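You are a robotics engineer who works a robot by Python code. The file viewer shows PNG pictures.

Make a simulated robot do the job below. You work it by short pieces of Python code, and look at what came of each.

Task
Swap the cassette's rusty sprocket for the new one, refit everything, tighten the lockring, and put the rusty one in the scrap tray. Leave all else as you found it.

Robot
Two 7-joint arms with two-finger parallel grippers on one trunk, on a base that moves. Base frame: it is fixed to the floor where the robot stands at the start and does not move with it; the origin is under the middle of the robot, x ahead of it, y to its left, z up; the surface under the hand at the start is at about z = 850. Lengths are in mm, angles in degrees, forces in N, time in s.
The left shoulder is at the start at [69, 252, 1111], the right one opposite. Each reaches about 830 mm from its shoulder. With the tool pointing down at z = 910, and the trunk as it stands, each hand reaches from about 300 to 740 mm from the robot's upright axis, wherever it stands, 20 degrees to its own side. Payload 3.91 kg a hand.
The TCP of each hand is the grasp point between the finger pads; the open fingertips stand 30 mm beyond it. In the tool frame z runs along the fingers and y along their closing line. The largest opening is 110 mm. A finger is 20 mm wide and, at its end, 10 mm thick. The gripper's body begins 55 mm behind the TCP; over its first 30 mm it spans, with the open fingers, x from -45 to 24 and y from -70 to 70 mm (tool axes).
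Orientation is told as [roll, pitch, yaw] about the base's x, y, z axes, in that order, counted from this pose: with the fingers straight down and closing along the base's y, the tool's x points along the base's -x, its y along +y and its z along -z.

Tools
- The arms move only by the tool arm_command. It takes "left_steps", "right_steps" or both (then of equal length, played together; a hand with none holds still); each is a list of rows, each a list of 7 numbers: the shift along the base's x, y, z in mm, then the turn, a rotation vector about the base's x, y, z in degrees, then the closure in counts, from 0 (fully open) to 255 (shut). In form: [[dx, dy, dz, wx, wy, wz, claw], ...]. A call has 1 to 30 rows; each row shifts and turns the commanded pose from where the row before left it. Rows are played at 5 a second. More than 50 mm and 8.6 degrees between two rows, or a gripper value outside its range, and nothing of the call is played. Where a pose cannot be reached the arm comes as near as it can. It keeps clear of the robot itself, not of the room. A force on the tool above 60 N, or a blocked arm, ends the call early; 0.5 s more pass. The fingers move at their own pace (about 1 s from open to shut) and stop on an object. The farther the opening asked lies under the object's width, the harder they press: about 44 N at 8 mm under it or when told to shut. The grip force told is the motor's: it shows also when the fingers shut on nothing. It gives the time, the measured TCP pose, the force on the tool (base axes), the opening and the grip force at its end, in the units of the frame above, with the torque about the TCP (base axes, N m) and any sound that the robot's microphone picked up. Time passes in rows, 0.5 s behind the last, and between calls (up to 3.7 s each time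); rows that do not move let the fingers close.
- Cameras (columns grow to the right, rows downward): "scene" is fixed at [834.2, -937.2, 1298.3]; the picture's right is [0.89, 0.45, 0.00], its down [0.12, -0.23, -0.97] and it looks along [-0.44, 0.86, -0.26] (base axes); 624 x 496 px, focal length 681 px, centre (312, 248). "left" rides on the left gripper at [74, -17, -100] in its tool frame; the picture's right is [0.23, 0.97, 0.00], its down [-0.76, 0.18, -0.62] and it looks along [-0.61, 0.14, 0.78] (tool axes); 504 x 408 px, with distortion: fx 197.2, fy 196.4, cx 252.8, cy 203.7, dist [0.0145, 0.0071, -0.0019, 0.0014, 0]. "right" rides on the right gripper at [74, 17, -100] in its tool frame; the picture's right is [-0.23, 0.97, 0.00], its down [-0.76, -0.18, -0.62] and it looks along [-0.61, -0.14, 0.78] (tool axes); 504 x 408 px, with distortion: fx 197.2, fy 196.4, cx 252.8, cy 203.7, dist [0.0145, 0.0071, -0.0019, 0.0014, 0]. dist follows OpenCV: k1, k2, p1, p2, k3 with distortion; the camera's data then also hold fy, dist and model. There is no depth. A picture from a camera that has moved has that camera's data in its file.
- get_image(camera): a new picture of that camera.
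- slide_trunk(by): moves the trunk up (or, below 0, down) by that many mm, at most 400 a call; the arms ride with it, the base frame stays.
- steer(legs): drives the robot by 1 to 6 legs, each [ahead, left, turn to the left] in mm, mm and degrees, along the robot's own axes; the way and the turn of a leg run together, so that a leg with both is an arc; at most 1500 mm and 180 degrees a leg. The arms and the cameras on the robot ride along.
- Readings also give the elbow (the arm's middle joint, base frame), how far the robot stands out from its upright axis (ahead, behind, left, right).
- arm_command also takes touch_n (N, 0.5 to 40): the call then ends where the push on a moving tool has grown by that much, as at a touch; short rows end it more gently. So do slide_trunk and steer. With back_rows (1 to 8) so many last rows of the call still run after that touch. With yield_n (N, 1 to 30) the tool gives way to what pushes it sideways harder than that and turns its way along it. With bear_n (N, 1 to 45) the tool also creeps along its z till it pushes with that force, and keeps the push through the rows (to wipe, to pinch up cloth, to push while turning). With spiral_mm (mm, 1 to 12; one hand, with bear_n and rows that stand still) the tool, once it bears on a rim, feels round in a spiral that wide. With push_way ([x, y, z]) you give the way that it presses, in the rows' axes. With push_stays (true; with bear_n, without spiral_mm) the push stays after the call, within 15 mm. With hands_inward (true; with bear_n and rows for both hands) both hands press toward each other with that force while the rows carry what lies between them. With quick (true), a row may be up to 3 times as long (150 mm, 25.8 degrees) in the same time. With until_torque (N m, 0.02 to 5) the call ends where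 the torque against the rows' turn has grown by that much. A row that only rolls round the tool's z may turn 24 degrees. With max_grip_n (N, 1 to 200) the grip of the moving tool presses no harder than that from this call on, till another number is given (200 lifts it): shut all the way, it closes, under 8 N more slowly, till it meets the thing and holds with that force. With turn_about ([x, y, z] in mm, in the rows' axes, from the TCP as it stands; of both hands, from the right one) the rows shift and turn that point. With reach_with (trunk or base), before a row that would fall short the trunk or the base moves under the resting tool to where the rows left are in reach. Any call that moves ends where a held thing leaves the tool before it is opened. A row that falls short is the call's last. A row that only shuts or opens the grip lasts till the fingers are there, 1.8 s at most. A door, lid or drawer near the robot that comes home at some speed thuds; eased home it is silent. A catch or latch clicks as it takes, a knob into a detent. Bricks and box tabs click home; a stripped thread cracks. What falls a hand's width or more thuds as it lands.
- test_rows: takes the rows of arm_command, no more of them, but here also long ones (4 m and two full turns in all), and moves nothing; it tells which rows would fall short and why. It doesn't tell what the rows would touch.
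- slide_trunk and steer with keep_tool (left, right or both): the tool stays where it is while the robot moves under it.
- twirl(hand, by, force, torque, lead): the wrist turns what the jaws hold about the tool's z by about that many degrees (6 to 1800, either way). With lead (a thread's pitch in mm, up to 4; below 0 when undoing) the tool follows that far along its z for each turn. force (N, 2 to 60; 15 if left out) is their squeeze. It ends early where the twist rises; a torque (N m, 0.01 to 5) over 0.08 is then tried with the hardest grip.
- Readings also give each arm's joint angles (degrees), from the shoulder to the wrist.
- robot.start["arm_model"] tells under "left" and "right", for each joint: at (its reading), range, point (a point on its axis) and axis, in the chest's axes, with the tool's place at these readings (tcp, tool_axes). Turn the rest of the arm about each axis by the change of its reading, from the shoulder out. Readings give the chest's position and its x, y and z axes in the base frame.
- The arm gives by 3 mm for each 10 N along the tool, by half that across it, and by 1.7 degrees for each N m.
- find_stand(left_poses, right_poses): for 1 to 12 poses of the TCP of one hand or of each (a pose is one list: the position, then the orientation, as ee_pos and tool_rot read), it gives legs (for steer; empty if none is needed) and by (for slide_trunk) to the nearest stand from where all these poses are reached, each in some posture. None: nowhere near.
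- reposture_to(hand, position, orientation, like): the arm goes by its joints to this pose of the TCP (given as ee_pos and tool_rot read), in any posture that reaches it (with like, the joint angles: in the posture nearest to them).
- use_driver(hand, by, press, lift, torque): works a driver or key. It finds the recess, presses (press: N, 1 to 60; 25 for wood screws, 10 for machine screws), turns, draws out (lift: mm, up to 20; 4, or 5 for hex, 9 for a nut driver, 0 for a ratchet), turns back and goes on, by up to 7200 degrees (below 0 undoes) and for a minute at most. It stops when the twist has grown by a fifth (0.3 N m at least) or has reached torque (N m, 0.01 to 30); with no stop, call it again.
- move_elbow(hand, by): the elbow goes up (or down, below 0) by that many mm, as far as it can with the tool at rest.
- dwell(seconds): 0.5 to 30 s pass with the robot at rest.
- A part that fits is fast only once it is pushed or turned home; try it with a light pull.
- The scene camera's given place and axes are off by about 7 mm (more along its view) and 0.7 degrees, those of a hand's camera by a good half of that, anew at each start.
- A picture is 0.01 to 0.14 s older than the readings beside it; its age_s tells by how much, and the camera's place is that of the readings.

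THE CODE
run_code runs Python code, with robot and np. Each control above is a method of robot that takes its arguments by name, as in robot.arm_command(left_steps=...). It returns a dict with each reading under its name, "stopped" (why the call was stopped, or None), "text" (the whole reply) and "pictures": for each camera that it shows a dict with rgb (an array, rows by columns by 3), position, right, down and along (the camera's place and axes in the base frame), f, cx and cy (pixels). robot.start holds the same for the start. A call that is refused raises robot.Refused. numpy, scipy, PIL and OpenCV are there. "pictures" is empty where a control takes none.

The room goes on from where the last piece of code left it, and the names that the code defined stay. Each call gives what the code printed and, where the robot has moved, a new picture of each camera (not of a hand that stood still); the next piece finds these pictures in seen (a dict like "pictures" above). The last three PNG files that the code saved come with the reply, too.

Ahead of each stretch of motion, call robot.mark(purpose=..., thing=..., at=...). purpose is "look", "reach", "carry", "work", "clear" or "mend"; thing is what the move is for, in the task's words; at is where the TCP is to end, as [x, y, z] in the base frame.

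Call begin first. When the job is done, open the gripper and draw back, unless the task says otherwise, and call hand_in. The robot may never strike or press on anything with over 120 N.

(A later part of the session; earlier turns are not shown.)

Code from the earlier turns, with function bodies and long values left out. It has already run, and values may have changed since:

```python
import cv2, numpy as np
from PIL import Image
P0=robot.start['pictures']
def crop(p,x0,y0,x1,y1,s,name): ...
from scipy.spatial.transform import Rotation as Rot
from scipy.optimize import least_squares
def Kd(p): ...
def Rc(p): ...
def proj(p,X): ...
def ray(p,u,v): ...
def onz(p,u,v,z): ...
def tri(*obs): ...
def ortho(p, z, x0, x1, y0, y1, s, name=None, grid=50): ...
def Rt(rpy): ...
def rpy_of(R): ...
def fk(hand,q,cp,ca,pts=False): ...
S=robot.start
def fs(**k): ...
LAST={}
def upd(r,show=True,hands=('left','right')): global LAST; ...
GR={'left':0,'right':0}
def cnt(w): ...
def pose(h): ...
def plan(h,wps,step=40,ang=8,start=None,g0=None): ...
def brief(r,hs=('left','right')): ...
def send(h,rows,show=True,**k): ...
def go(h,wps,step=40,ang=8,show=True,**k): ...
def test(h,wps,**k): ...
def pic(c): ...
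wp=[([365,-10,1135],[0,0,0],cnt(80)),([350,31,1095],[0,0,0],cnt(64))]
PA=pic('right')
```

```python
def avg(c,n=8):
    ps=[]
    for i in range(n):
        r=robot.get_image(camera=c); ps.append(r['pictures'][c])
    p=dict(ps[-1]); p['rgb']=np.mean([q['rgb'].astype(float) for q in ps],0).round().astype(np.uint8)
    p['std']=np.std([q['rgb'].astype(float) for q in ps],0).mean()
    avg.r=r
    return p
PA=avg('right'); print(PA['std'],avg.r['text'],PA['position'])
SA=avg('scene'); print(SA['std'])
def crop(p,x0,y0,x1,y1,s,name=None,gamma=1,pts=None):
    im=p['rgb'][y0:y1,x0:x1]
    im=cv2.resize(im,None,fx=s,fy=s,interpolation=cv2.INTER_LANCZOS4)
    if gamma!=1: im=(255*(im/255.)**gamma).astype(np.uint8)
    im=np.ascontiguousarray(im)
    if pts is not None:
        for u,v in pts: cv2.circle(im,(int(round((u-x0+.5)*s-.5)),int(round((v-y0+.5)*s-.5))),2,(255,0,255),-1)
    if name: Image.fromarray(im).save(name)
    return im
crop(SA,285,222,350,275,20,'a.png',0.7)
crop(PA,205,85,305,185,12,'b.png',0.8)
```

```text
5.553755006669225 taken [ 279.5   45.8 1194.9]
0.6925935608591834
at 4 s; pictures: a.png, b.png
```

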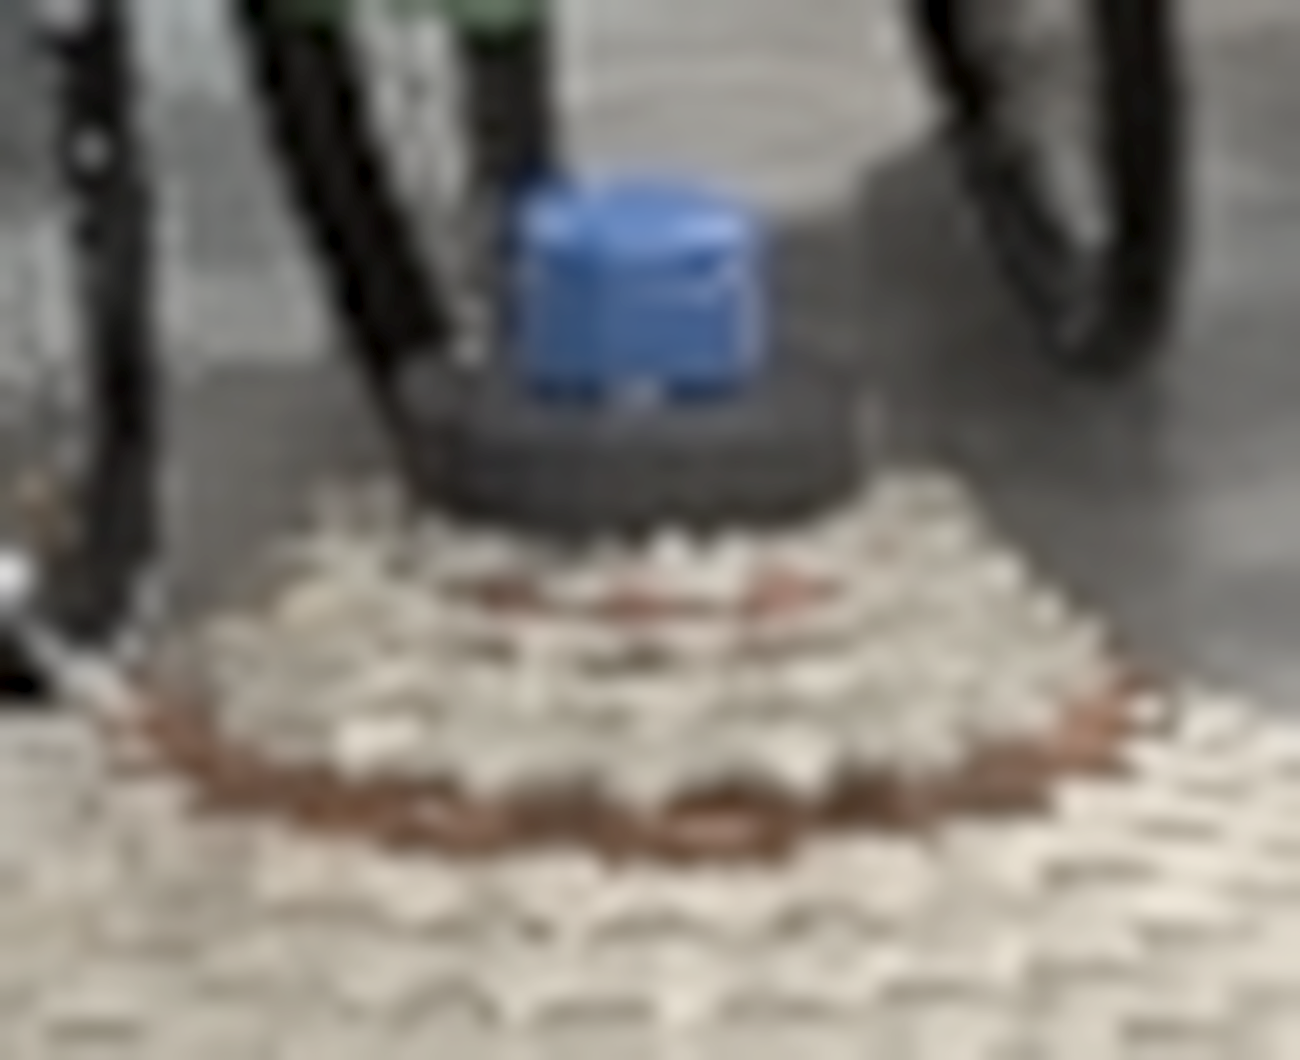

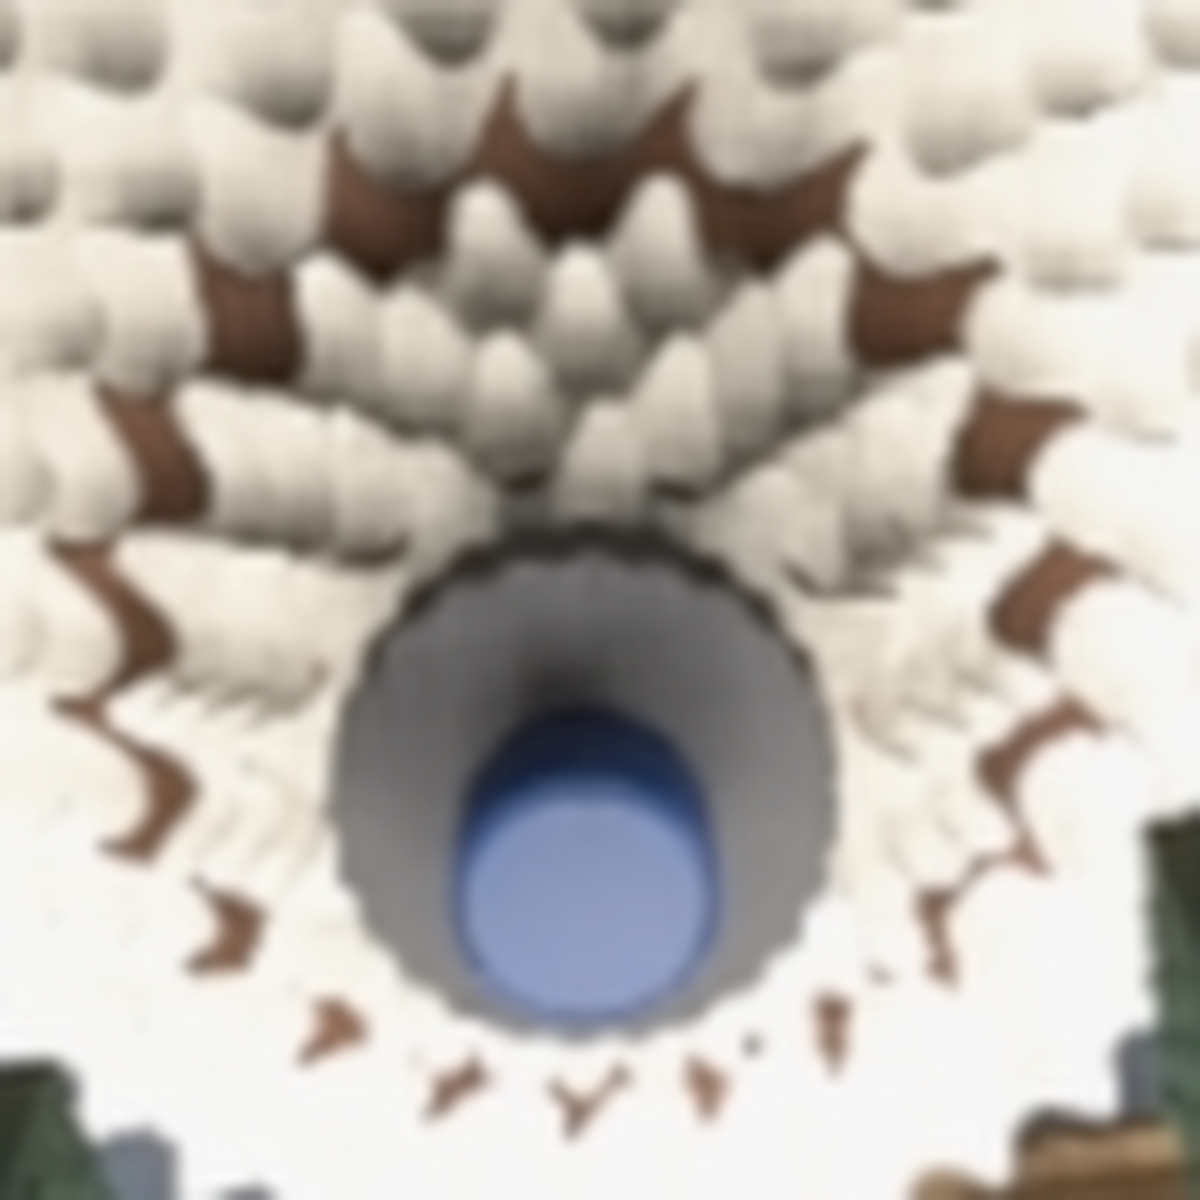

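```python
def tool2base(h,X,pr=None):
    p,R=pr if pr is not None else pose(h)
    return np.atleast_2d(X)@R.T+p
w=LAST['right_gripper_width']
pts=[[sx*10,sy*(w/2+t),z] for sx in(-1,1) for sy in(-1,1) for t in (0,10) for z in (30,)]+[[sx*10,sy*(w/2),z] for sx in(-1,1) for sy in(-1,1) for z in (20,10,0,-10,-20)]
uv=proj(PA,tool2base('right',pts))
crop(PA,150,135,370,265,7,'a.png',0.55,uv)
w0=109.9
pts=[[sx*10,sy*(w0/2+t),z] for sx in(-1,1) for sy in(-1,1) for t in (0,10) for z in (30,)]+[[sx*10,sy*(w0/2),z] for sx in(-1,1) for sy in(-1,1) for z in (20,10,0,-10,-20)]
uv=proj(P0['right'],tool2base('right',pts,(np.array(S['right_ee_pos']),Rt(S['right_tool_rot']))))
crop(P0['right'],90,125,450,275,4,'b.png',0.55,uv)
ortho(PA,990,265,435,-55,115,7,'c.png',grid=20)
```

```text
at 4 s; pictures: a.png, b.png, c.png
```

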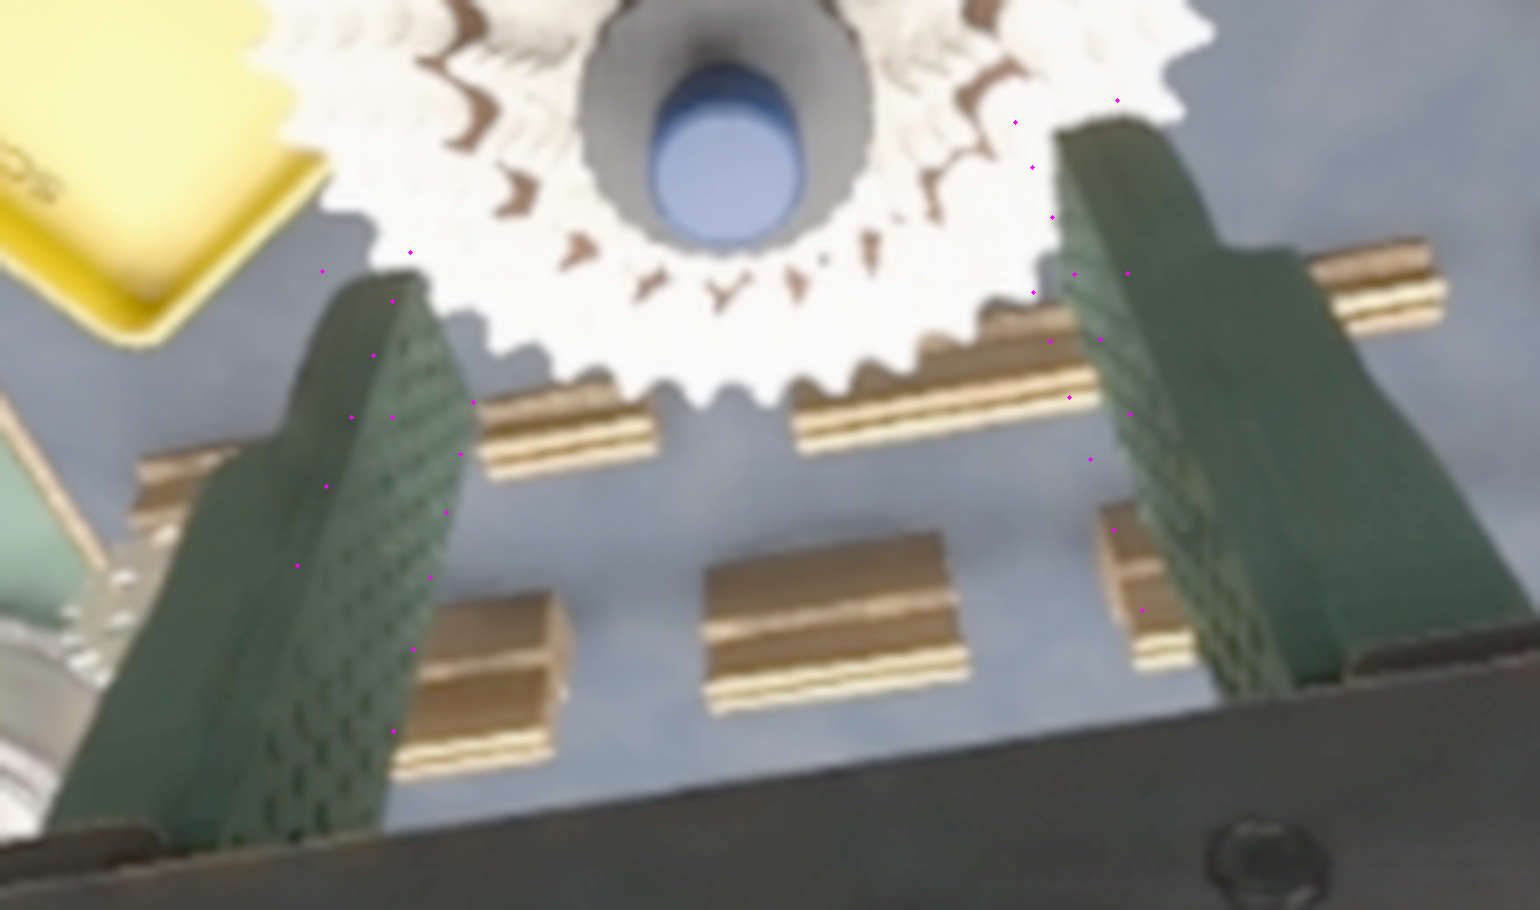

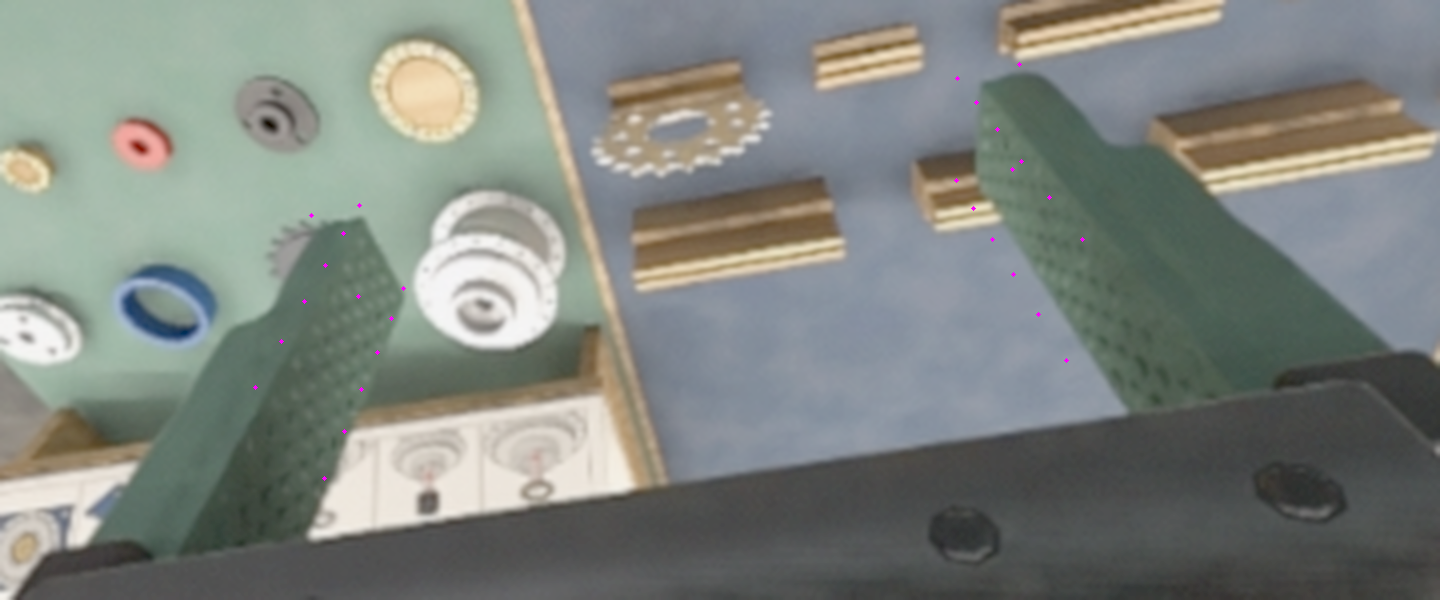

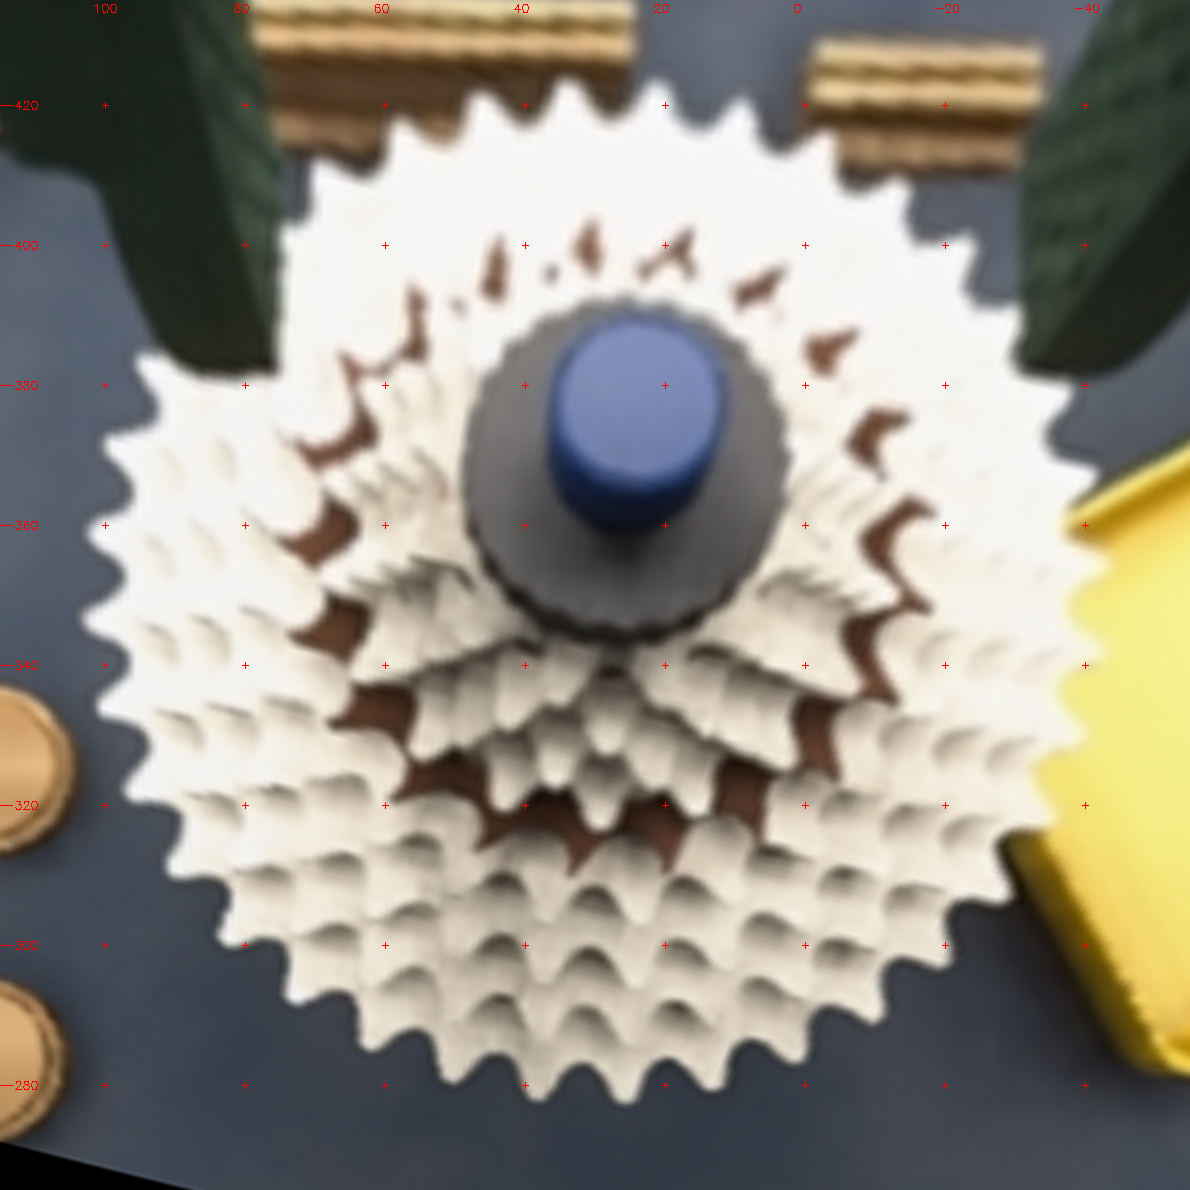

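```python
from scipy.ndimage import map_coordinates, gaussian_filter1d
from scipy.signal import find_peaks
CAL={'right':np.zeros(6),'left':np.zeros(6),'scene':np.zeros(6)}
def corr(p,d):
    R=Rc(p); q=dict(p)
    q['position']=p['position']+R.T@d[:3]
    R2=Rot.from_rotvec(np.radians(d[3:])).as_matrix()@R
    q['right'],q['down'],q['along']=R2
    return q
def samp(p,X,ch=None):
    uv=proj(p,X); im=p['rgb'].astype(float)
    if ch is None: g=im.mean(2)
    elif callable(ch): g=ch(im)
    else: g=im[...,ch]
    v=map_coordinates(g,[uv[:,1],uv[:,0]],order=3,mode='nearest')
    bad=(uv[:,0]<1)|(uv[:,1]<1)|(uv[:,0]>im.shape[1]-2)|(uv[:,1]>im.shape[0]-2)
    v[bad]=np.nan
    return v
def polar(p,c,z,r0,r1,dr=0.2,da=0.25,ch=None):
    a=np.radians(np.arange(0,360,da)); r=np.arange(r0,r1,dr)
    X=np.stack([c[0]+np.outer(r,np.cos(a)),c[1]+np.outer(r,np.sin(a)),np.full((len(r),len(a)),z)],-1)
    return samp(p,X.reshape(-1,3),ch).reshape(len(r),len(a)),r,np.degrees(a)
def tips(p,c,z,r0,r1,thr=165):
    V,r,a=polar(p,c,z,r0,r1,ch=2)
    rr=np.full(len(a),np.nan)
    for j in range(len(a)):
        if np.isnan(V[:,j]).any(): continue
        k=np.where(V[:,j]>thr)[0]
        if len(k) and k[-1]<len(r)-1:
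            k=k[-1]; rr[j]=r[k]+0.2*(V[k,j]-thr)/(V[k,j]-V[k+1,j])
    s=gaussian_filter1d(np.nan_to_num(rr,nan=r0),2,mode='wrap')
    pk,_=find_peaks(s,prominence=2.5,distance=24)
    return [(a[j],rr[j]) for j in pk]
tA=tips(PA,(350,30),990,62,82,140); print(np.round(tA,1).tolist())
t0=tips(P0['right'],(350,30),985,62,86,150); print(np.round(t0,1).tolist())
tL=tips(P0['left'],(350,30),985,62,86,170); print(np.round(tL,1).tolist())
ortho(P0['right'],985,265,435,-55,115,6,'a.png',grid=20);ortho(P0['left'],985,265,435,-55,115,6,'b.png',grid=20);
```

```text
[[3.2, 73.5], [11.8, 72.7], [22.8, 73.3], [32.8, 73.7], [62.8, 74.0], [72.5, 73.8], [82.8, 73.4], [92.8, 73.5], [102.8, 73.1], [112.8, 73.0], [123.0, 72.9], [132.8, 72.8], [143.0, 72.6], [153.2, 72.6], [163.2, 72.4], [173.2, 72.4], [183.5, 72.5], [193.5, 72.6], [203.5, 72.7], [213.8, 72.9], [223.5, 72.7], [233.8, 73.0], [244.3, 73.7], [254.0, 74.6], [273.5, 74.2], [283.8, 74.0], [293.5, 74.3], [304.2, 73.2], [313.5, 74.4], [323.0, 73.8], [334.0, 81.1], [343.5, 74.5], [357.8, 79.1]]
[[3.0, 76.3], [12.8, 76.1], [22.8, 75.9], [32.5, 75.7], [42.2, 75.5], [52.2, 75.2], [62.5, 74.8], [72.2, 74.6], [254.5, 75.6], [264.2, 76.0], [274.2, 76.4], [282.5, 82.7], [294.0, 76.4], [303.5, 76.5], [313.2, 76.4], [323.2, 76.5], [333.0, 76.7], [343.2, 76.3], [353.0, 76.3]]
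[[10.0, 77.1], [19.8, 76.8], [29.5, 75.9], [39.2, 75.0], [49.5, 74.3], [58.2, 73.8], [332.5, 79.1], [341.8, 78.8], [351.0, 78.5]]
at 4 s; pictures: a.png, b.png
```

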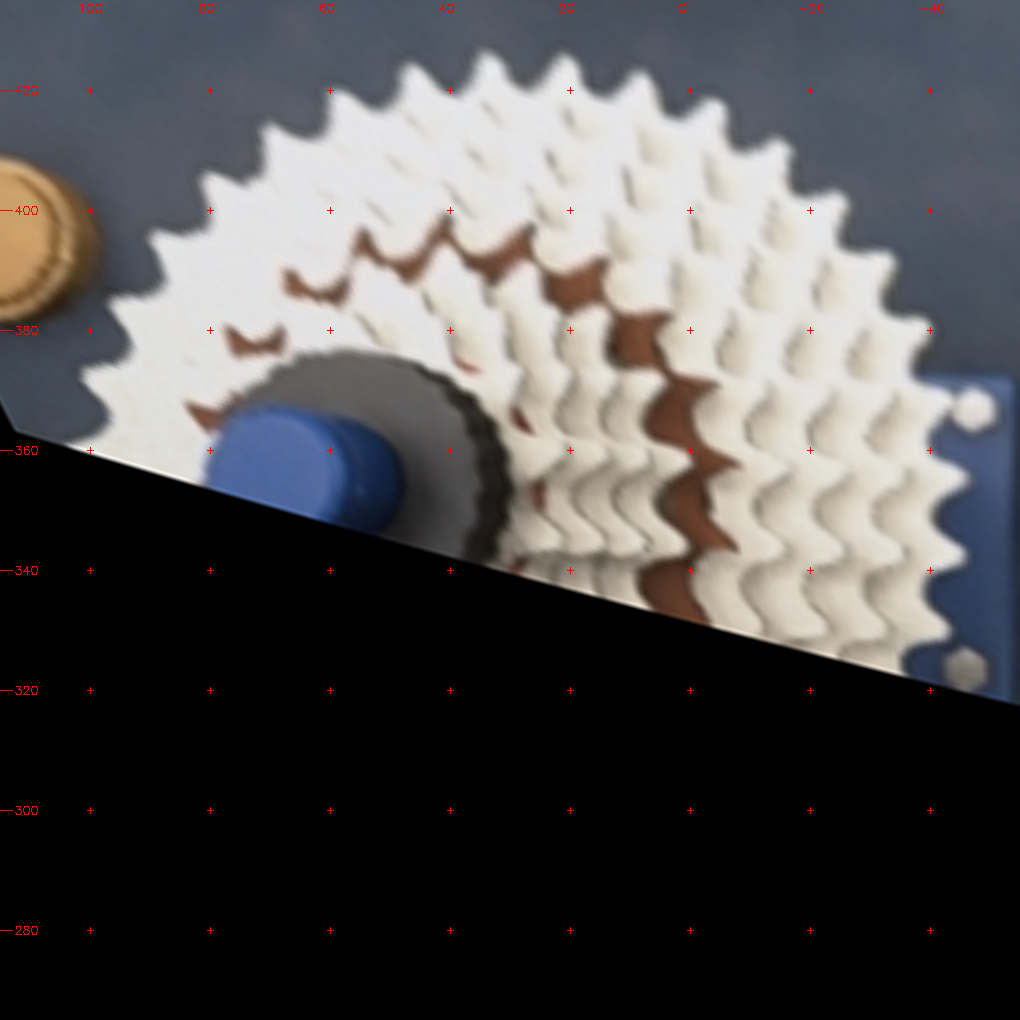

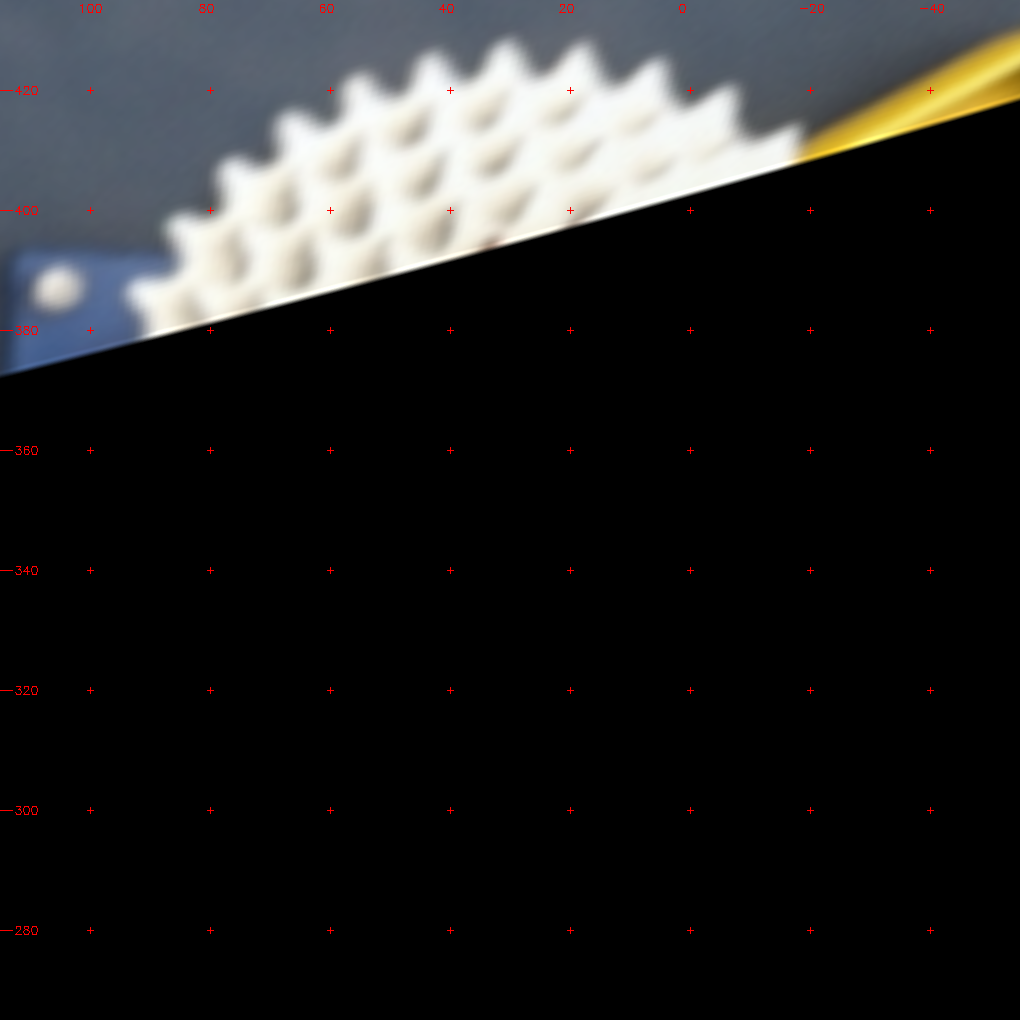

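```python
def c2p(x0,y0,s,X,Y): return (x0+(X+.5)/s-.5,y0+(Y+.5)/s-.5)
def tipobs(p,c,z,T,good):
    o=[]
    for a,r_ in T:
        if good(a,r_):
            X=[c[0]+r_*np.cos(np.radians(a)),c[1]+r_*np.sin(np.radians(a)),z]
            o.append((int(round((a-3)/10))%36,proj(p,X)[0]))
    return o
oA=tipobs(PA,(350,30),990,tA,lambda a,r:r<75 and not(240<a<310) and abs(a-11.8)>.1)
o0=tipobs(P0['right'],(350,30),985,t0,lambda a,r:r<78)
oL=tipobs(P0['left'],(350,30),985,[(a+2,r) if False else (a,r) for a,r in tL],lambda a,r:True)
prA=(np.array([352.7,29.0,1094.4]),Rt([0.1,-0.1,-0.1])); pr0=(np.array(S['right_ee_pos']),Rt(S['right_tool_rot']))
print('cam in tool',(PA['position']-prA[0])@prA[1],(P0['right']['position']-pr0[0])@pr0[1])
fing=[(PA,prA,64.2,(1,-1),c2p(150,135,7,420,272)),(PA,prA,64.2,(-1,-1),c2p(150,135,7,477,405)),(PA,prA,64.2,(1,1),c2p(150,135,7,1057,132)),(PA,prA,64.2,(-1,1),c2p(150,135,7,1060,280)),
(P0['right'],pr0,109.9,(1,-1),c2p(90,125,4,362,218)),(P0['right'],pr0,109.9,(-1,-1),c2p(90,125,4,405,293)),(P0['right'],pr0,109.9,(1,1),c2p(90,125,4,980,85)),(P0['right'],pr0,109.9,(-1,1),c2p(90,125,4,980,190))]
def res(x):
    d=x[:6]; cx,cy,z,R,ph,hw,dw=x[6:13]; dl=x[13:19]; out=[]
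    for p,o,dd in ((PA,oA,d),(P0['right'],o0,d),(P0['left'],oL,dl)):
        q=corr(p,dd)
        for k,uv in o:
            a=np.radians(ph+10*k); out+=list((proj(q,[cx+R*np.cos(a),cy+R*np.sin(a),z])[0]-uv)/0.4)
    for p,pr,w,(sx,sy),uv in fing:
        out+=list((proj(corr(p,d),tool2base(None,[sx*hw,sy*(w/2+dw),30],pr))[0]-uv)/0.6)
    out+=list(d[:3]/2.5)+list(d[3:]/0.25)+list(dl[:3]/2.5)+list(dl[3:]/0.25)+[(hw-9.5)/1,dw/0.7]
    return np.array(out)
s=least_squares(res,np.r_[np.zeros(6),350,30,985,75,3,10,0,np.zeros(6)])
print(s.x.round(2),np.sqrt(np.mean(s.fun**2)))
print(np.sqrt(np.diag(np.linalg.inv(s.jac.T@s.jac))).round(2))
print(s.fun[-30:-14].round(1))
```

```text
cam in tool [  73.05369299   16.84781928 -100.59840419] [  72.3   16.6 -100.2]
[-1.3600e+00 -1.6600e+00  2.9600e+00  3.0000e-02  3.1000e-01 -2.9000e-01
  3.5261e+02  2.7250e+01  9.8161e+02  7.5100e+01  2.9000e+00  9.1800e+00
  7.7000e-01  2.6100e+00  1.1000e+00 -1.6700e+00 -4.0000e-02 -1.0000e-01
 -2.0000e-02] 0.7847708933255015
[0.34 0.45 1.18 0.15 0.11 0.05 0.67 0.24 1.1  0.1  0.08 0.19 0.38 1.26
 1.48 1.69 0.22 0.18 0.18]
[-0.2  0.2  0.5  1.4 -1.6  0.6  1.4  3.   0.5 -0.2 -0.   0.3  0.3 -0.7
 -0.7 -4.5]
at 4 s; pictures: none, as the robot has not moved
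```

```python
CAL['right']=s.x[:6].copy(); CAL['left']=s.x[13:19].copy()
r=upd(robot.dwell(seconds=0.5),False); brief(r)
p=pic('right'); print(p['position'],PA['position'],p['right'],p['down'])
pp,RR=pose('right'); print((p['position']-pp)@RR)
def circ(c,z,r,n=90):
    a=np.linspace(0,2*np.pi,n,endpoint=False); return np.stack([c[0]+r*np.cos(a),c[1]+r*np.sin(a),np.full(n,z)],1)
HC=np.array([352.6,27.3])
qA=corr(PA,CAL['right']); q0=corr(P0['right'],CAL['right'])
C=np.vstack([circ(HC,1024,20),circ(HC,1037,9.6,40)])
crop(PA,225,120,285,180,14,'a.png',0.8,proj(qA,C))
crop(P0['right'],395,0,485,50,14,'b.png',0.7,proj(q0,np.vstack([C,circ(HC,1017,20)])))
```

```text
t 4.6 stopped: None
left [463.1, 236.9, 1225.8] [0.0, 0.1, 0.1] F [0.3, 0.4, 0.5] M [-0.03, -0.04, 0.01] w 110.1 gf 0.0 q [132.3, 43.6, -97.8, 95.7, 111.6, -99.7, 52.6]
right [352.8, 29.1, 1094.6] [0.2, -0.1, -0.1] F [-1.0, -1.4, -0.5] M [0.03, 0.04, 0.01] w 64.2 gf 0.0 q [109.0, 9.8, -86.0, 106.1, -84.0, 93.2, -83.3]
  > left_mean force: [0.15, -0.22, 0.04]
  > right_mean force: [-0.26, 0.42, 0.19]
[ 279.5   45.7 1195.1] [ 279.5   45.8 1194.9] [0.2289 0.9734 0.0031] [ 0.7597 -0.1806  0.6247]
[  73.15334362   16.82319847 -100.56971865]
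at 5 s; pictures: scene, a.png, b.png
```

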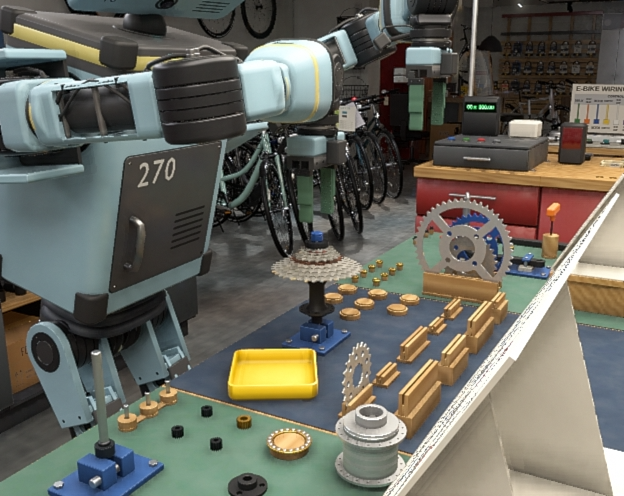

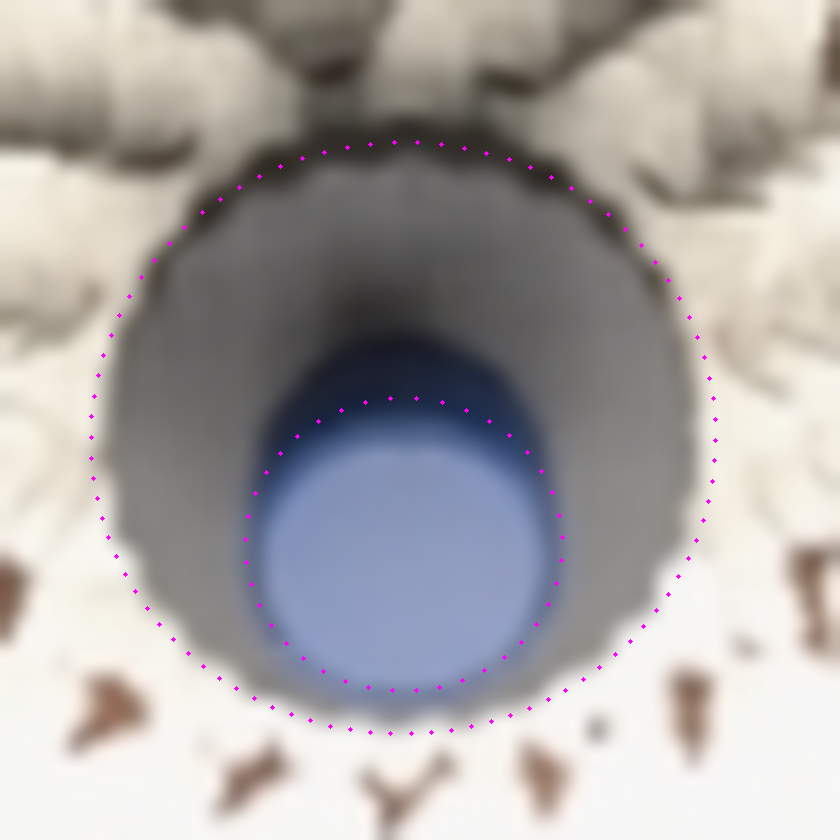

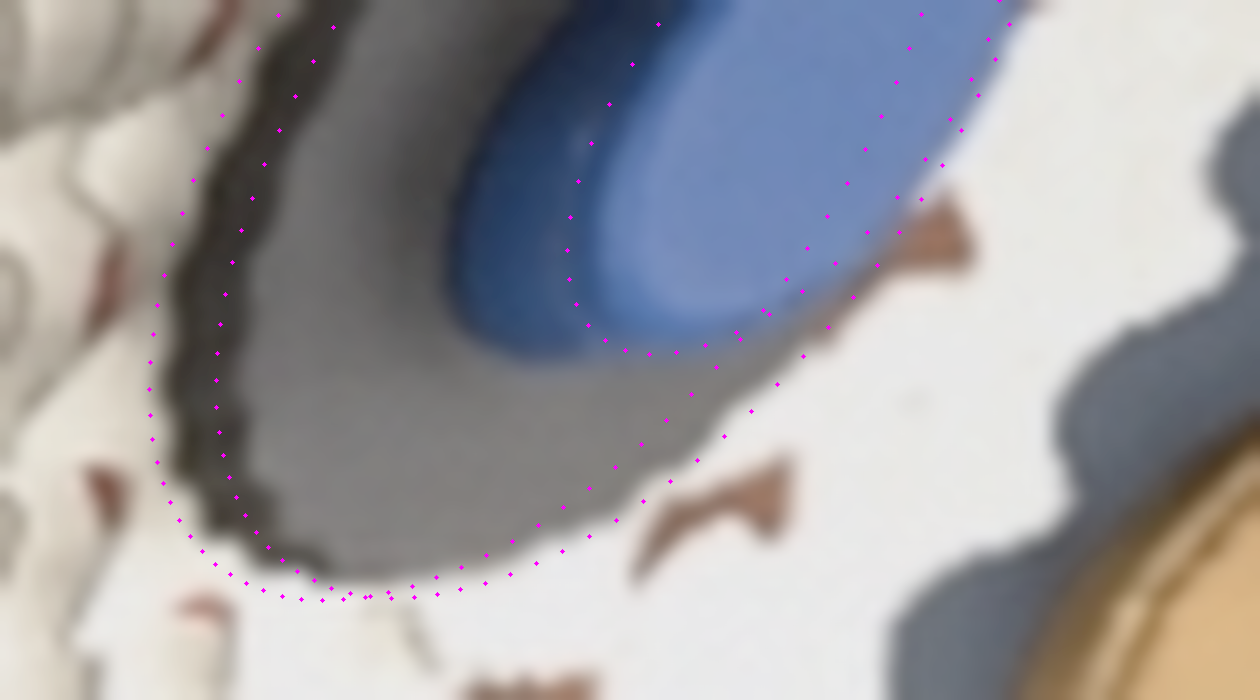

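```python
def yawrows(h,p1,dyaw,g1,n,R1=None):
    """straight move with a roll about the vertical of dyaw (any size), n rows"""
    p,R=pose(h); g=GR[h]; rows=[]
    yaw0=rpy_of(R)[2]
    Rend=Rt([0,0,yaw0+dyaw]) if R1 is None else R1
    fix=Rot.from_matrix(Rot.from_euler('z',-dyaw,degrees=True).as_matrix()@Rend@R.T).as_rotvec(degrees=True)
    for i in range(n):
        rows.append([*((np.array(p1)-p)/n),0,0,dyaw/n,g+(g1-g)*(i+1)/n])
    return [[float(x) for x in r] for r in rows]
rows=yawrows('right',[352.6,27.3,1062],-180,cnt(48),21)
print(robot.test_rows(right_steps=rows)['text'])
robot.mark(purpose='reach',thing='lockring',at=[352.6,27.3,1048])
r=send('right',rows)
PB=avg('right',4); prB=pose('right')
qB=corr(PB,CAL['right'])
crop(PB,205,110,305,210,11,'a.png',0.8,proj(qB,np.vstack([circ(HC,1024.5,19.2),circ(HC,1039,9.6,40)])))
```

```text
every row is in reach
t 9.3 stopped: None
right [350.6, 30.1, 1063.5] [-0.1, -0.4, 180.0] F [-0.2, -0.7, -0.2] M [0.01, 0.0, 0.04] w 47.6 gf 0.0 q [113.9, 9.7, -95.9, 107.1, -81.7, 83.1, 96.5]
  > right joints allow a turn about the tool's z of: [90.0, -270.0]
at 9 s; pictures: scene, right, a.png
```

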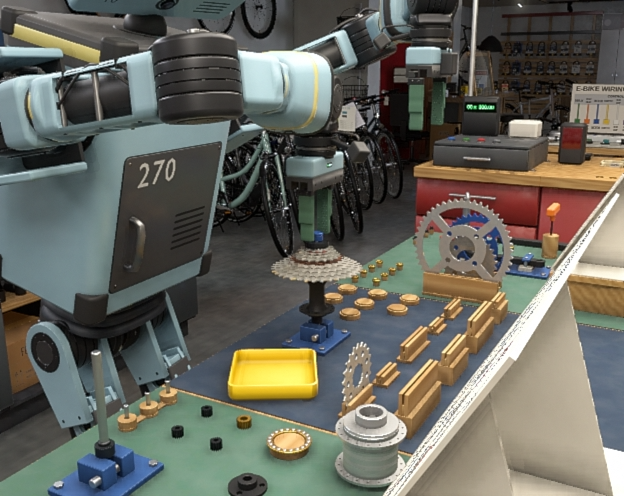

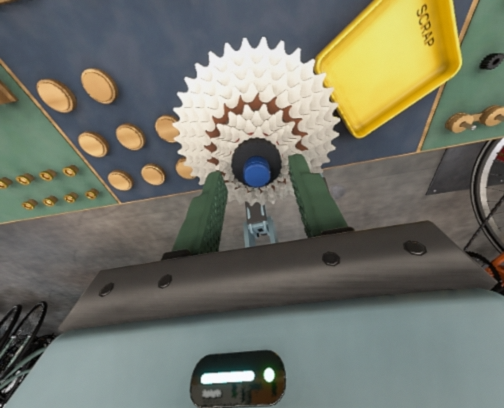

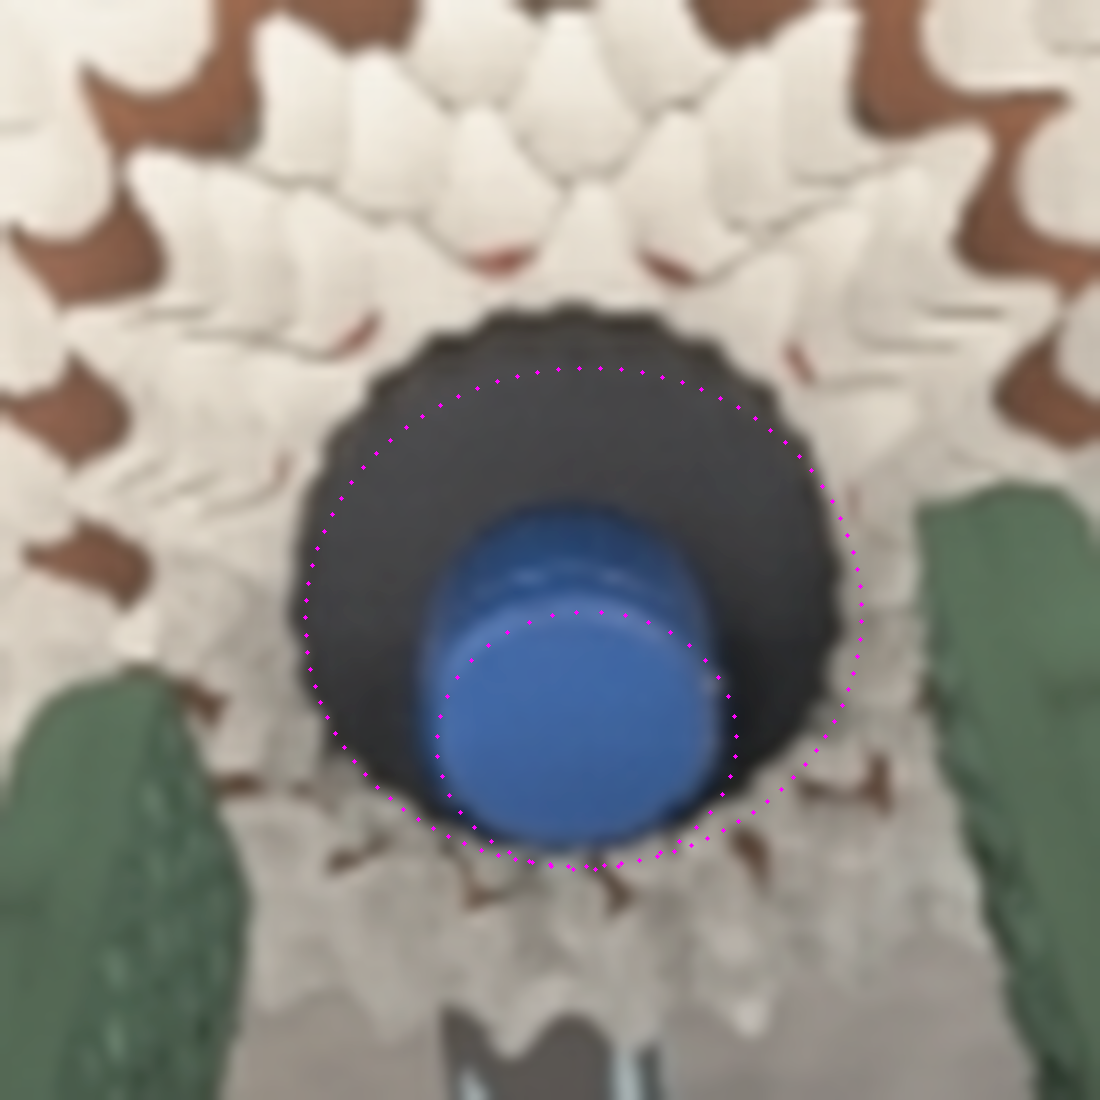

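```python
print('cam in tool',(PB['position']-prB[0])@prB[1])
tB=tips(qB,HC,981.6,64,84,140); print(np.round(tB,1).tolist())
oB=tipobs(qB,HC,981.6,tB,lambda a,r:(a<80 or a>305) and r<78)
# tool pose implied by the camera's data (rigid mount)
RCT={'right':Rc(P0['right'])@pr0[1],'left':Rc(P0['left'])@Rt(S['left_tool_rot'])}
print(Rot.from_matrix(RCT['right'].T@Rc(PA)@prA[1]).as_rotvec(degrees=True),Rot.from_matrix(RCT['right'].T@Rc(PB)@prB[1]).as_rotvec(degrees=True))
crop(PB,165,135,355,255,7,'a.png',0.7)
ortho(qB,1004,300,405,-25,80,11,'b.png',grid=20);
```

```text
cam in tool [ 73.00705921  17.92629113 -99.5435452 ]
[[3.5, 76.6], [13.2, 76.8], [23.2, 76.9], [33.0, 77.0], [42.8, 77.1], [52.5, 76.9], [62.2, 76.7], [72.0, 76.5], [81.8, 76.1], [91.8, 75.8], [101.5, 75.3], [111.2, 74.7], [140.8, 72.3], [150.2, 69.3], [159.0, 80.0], [173.0, 70.5], [182.2, 72.4], [202.3, 71.6], [233.2, 71.4], [243.8, 72.5], [254.0, 73.0], [264.2, 73.4], [274.2, 73.8], [284.5, 73.8], [294.5, 74.5], [304.2, 75.0], [314.5, 75.3], [324.2, 75.8], [334.2, 75.9], [344.0, 76.3], [353.8, 76.4]]
[ 0.0273272   0.02896142 -0.1372236 ] [ 0.00997796 -0.19758185 -0.12925892]
at 9 s; pictures: a.png, b.png
```

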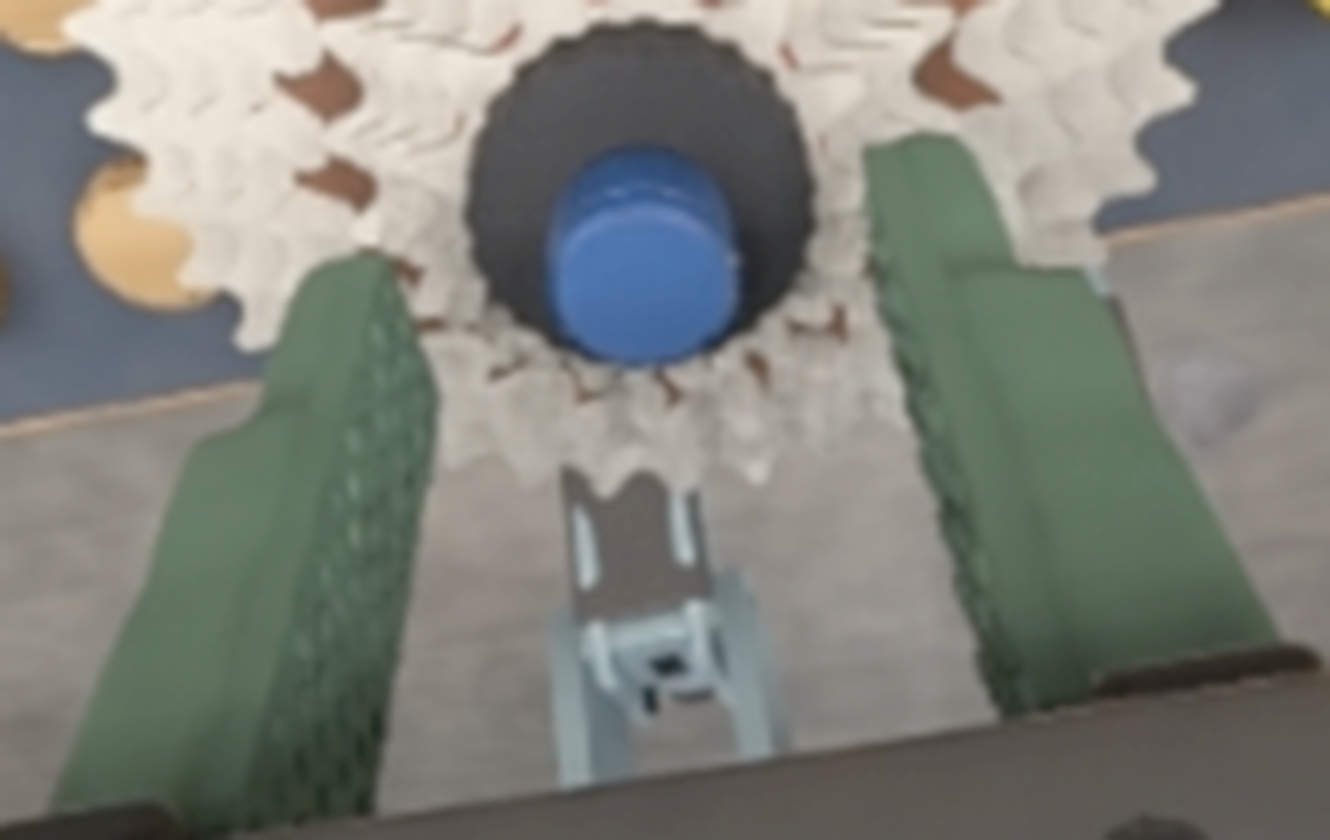

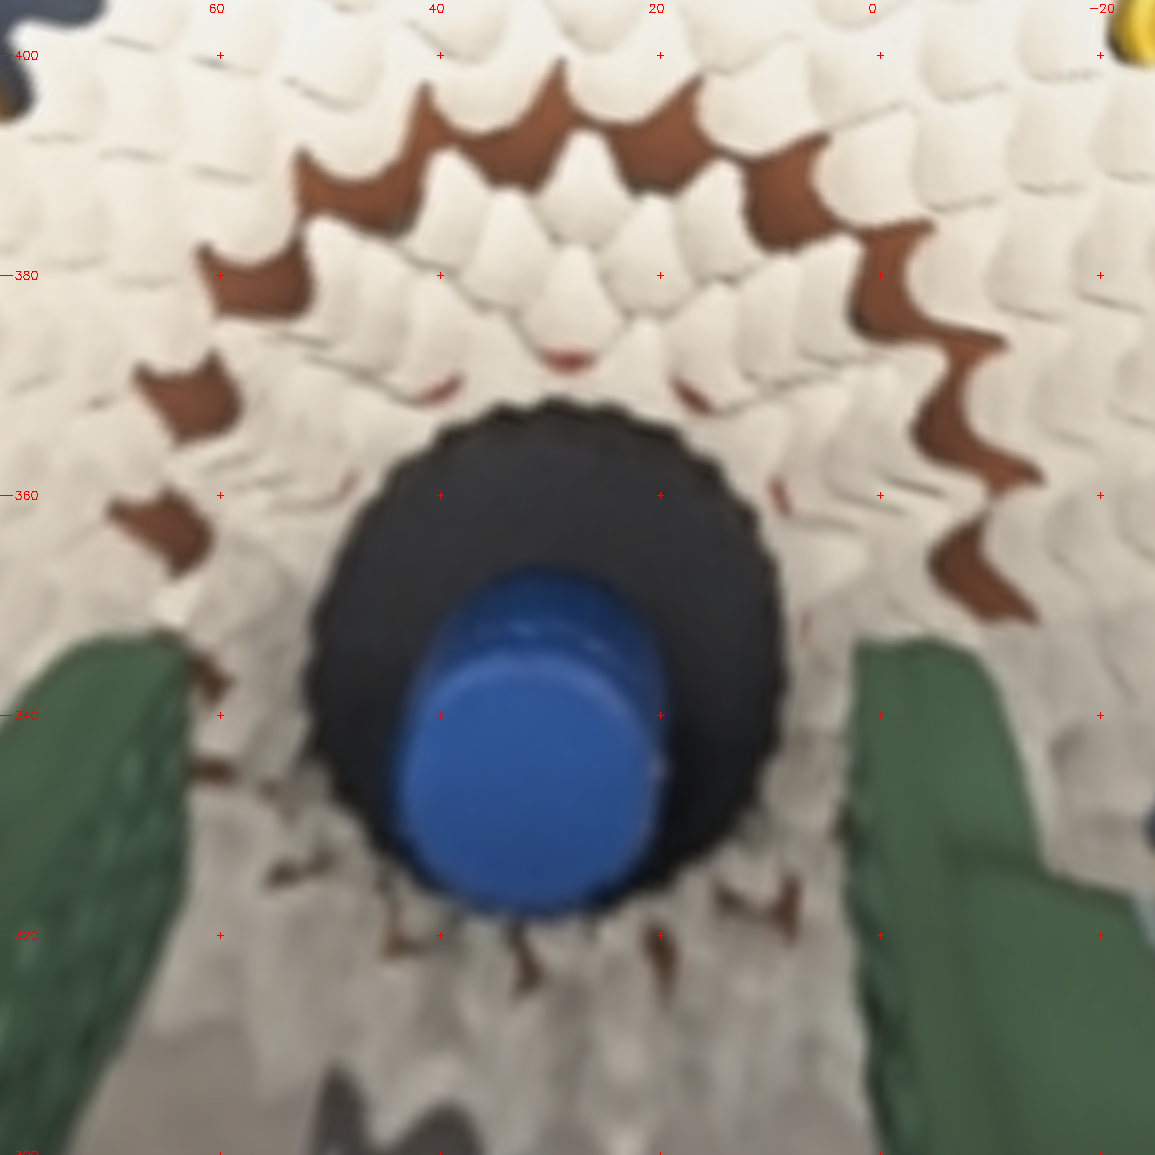

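```python
MT={'right':np.array([72.8,17.1,-100.1]),'left':(P0['left']['position']-np.array(S['left_ee_pos']))@Rt(S['left_tool_rot'])}
def campose(h,p):
    R=Rc(p).T@RCT[h]; return p['position']-R@MT[h],R
oB=tipobs(qB,HC,981.6,tB,lambda a,r:(a<115 or a>290) and r<78)
fing+= [(PB,prB,47.6,(1,-1),c2p(165,135,7,385,255)),(PB,prB,47.6,(-1,-1),c2p(165,135,7,440,392)),(PB,prB,47.6,(1,1),c2p(165,135,7,866,150))]
def res(x):
    d=x[:6]; cx,cy,z,R,ph,hw,dw=x[6:13]; dl=x[13:19]; out=[]
    for i,(p,o,dd) in enumerate(((PA,oA,d),(P0['right'],o0,d),(PB,oB,d),(P0['left'],oL,dl))):
        q=corr(p,dd); q['position']=q['position']+x[19+3*i:22+3*i]
        for k,uv in o:
            a=np.radians(ph+10*k); out+=list((proj(q,[cx+R*np.cos(a),cy+R*np.sin(a),z])[0]-uv)/0.4)
    for p,pr,w,(sx,sy),uv in fing:
        out+=list((proj(corr(p,d),tool2base(None,[sx*hw,sy*(w/2+dw),30],campose('right',p)))[0]-uv)/0.6)
    out+=list(d[:3]/2.5)+list(d[3:]/0.25)+list(dl[:3]/2.5)+list(dl[3:]/0.25)+[(hw-9.5)/1,dw/0.7]+list(x[19:]/0.4)
    return np.array(out)
s=least_squares(res,np.r_[np.zeros(6),350,30,985,75,3,10,0,np.zeros(18)])
np.set_printoptions(suppress=True,linewidth=160)
print(s.x.round(2),np.sqrt(np.mean(s.fun**2)))
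print(np.sqrt(np.diag(np.linalg.inv(s.jac.T@s.jac))).round(2))
CAL['right']=s.x[:6].copy(); CAL['left']=s.x[13:19].copy(); HC=s.x[6:8].copy()
print(campose('right',PB)[0],campose('right',PA)[0],campose('right',P0['right'])[0])
qA=corr(PA,CAL['right']);qB=corr(PB,CAL['right']); q0=corr(P0['right'],CAL['right'])
ims=[]
for q in (qA,qB,q0):
    V,r_,a=polar(q,HC,1004.3,20,48,dr=0.1,da=0.25,ch=1)
    im=np.nan_to_num(V)[::-1].clip(0,255).astype(np.uint8); im=cv2.cvtColor((255*(im/255.)**1.6).astype(np.uint8),cv2.COLOR_GRAY2RGB)
    for k in range(0,360,20): cv2.line(im,(k*4,0),(k*4,100),(255,0,0),1); cv2.putText(im,str(k),(k*4+2,12),0,0.4,(255,0,0),1)
    cv2.line(im,(0,int((48-38.7)*10)),(1440,int((48-38.7)*10)),(0,160,255),1)
    ims.append(im)
Image.fromarray(np.vstack(ims)).save('a.png')
```

```text
[ -1.94  -1.49   3.14   0.11   0.16  -0.26 353.25  27.71 980.92  75.33   3.03   9.13   0.81   3.27   1.6   -1.5   -0.01  -0.18   0.03  -0.11   0.63  -0.19
   0.32   0.16  -0.05  -0.2   -0.87   0.18  -0.01   0.08   0.06] 0.7092489110808686
[0.34 0.35 0.65 0.14 0.11 0.09 0.27 0.28 0.71 0.21 0.12 0.15 0.21 1.37 1.55 1.58 0.22 0.18 0.18 0.34 0.3  0.31 0.34 0.37 0.36 0.38 0.32 0.32 0.4  0.4  0.4 ]
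[ 351.18575311   29.421472   1062.68487482] [ 352.45421065   28.62069659 1094.92592995] [ 407.1 -145.3 1168. ]
at 9 s; pictures: a.png
```

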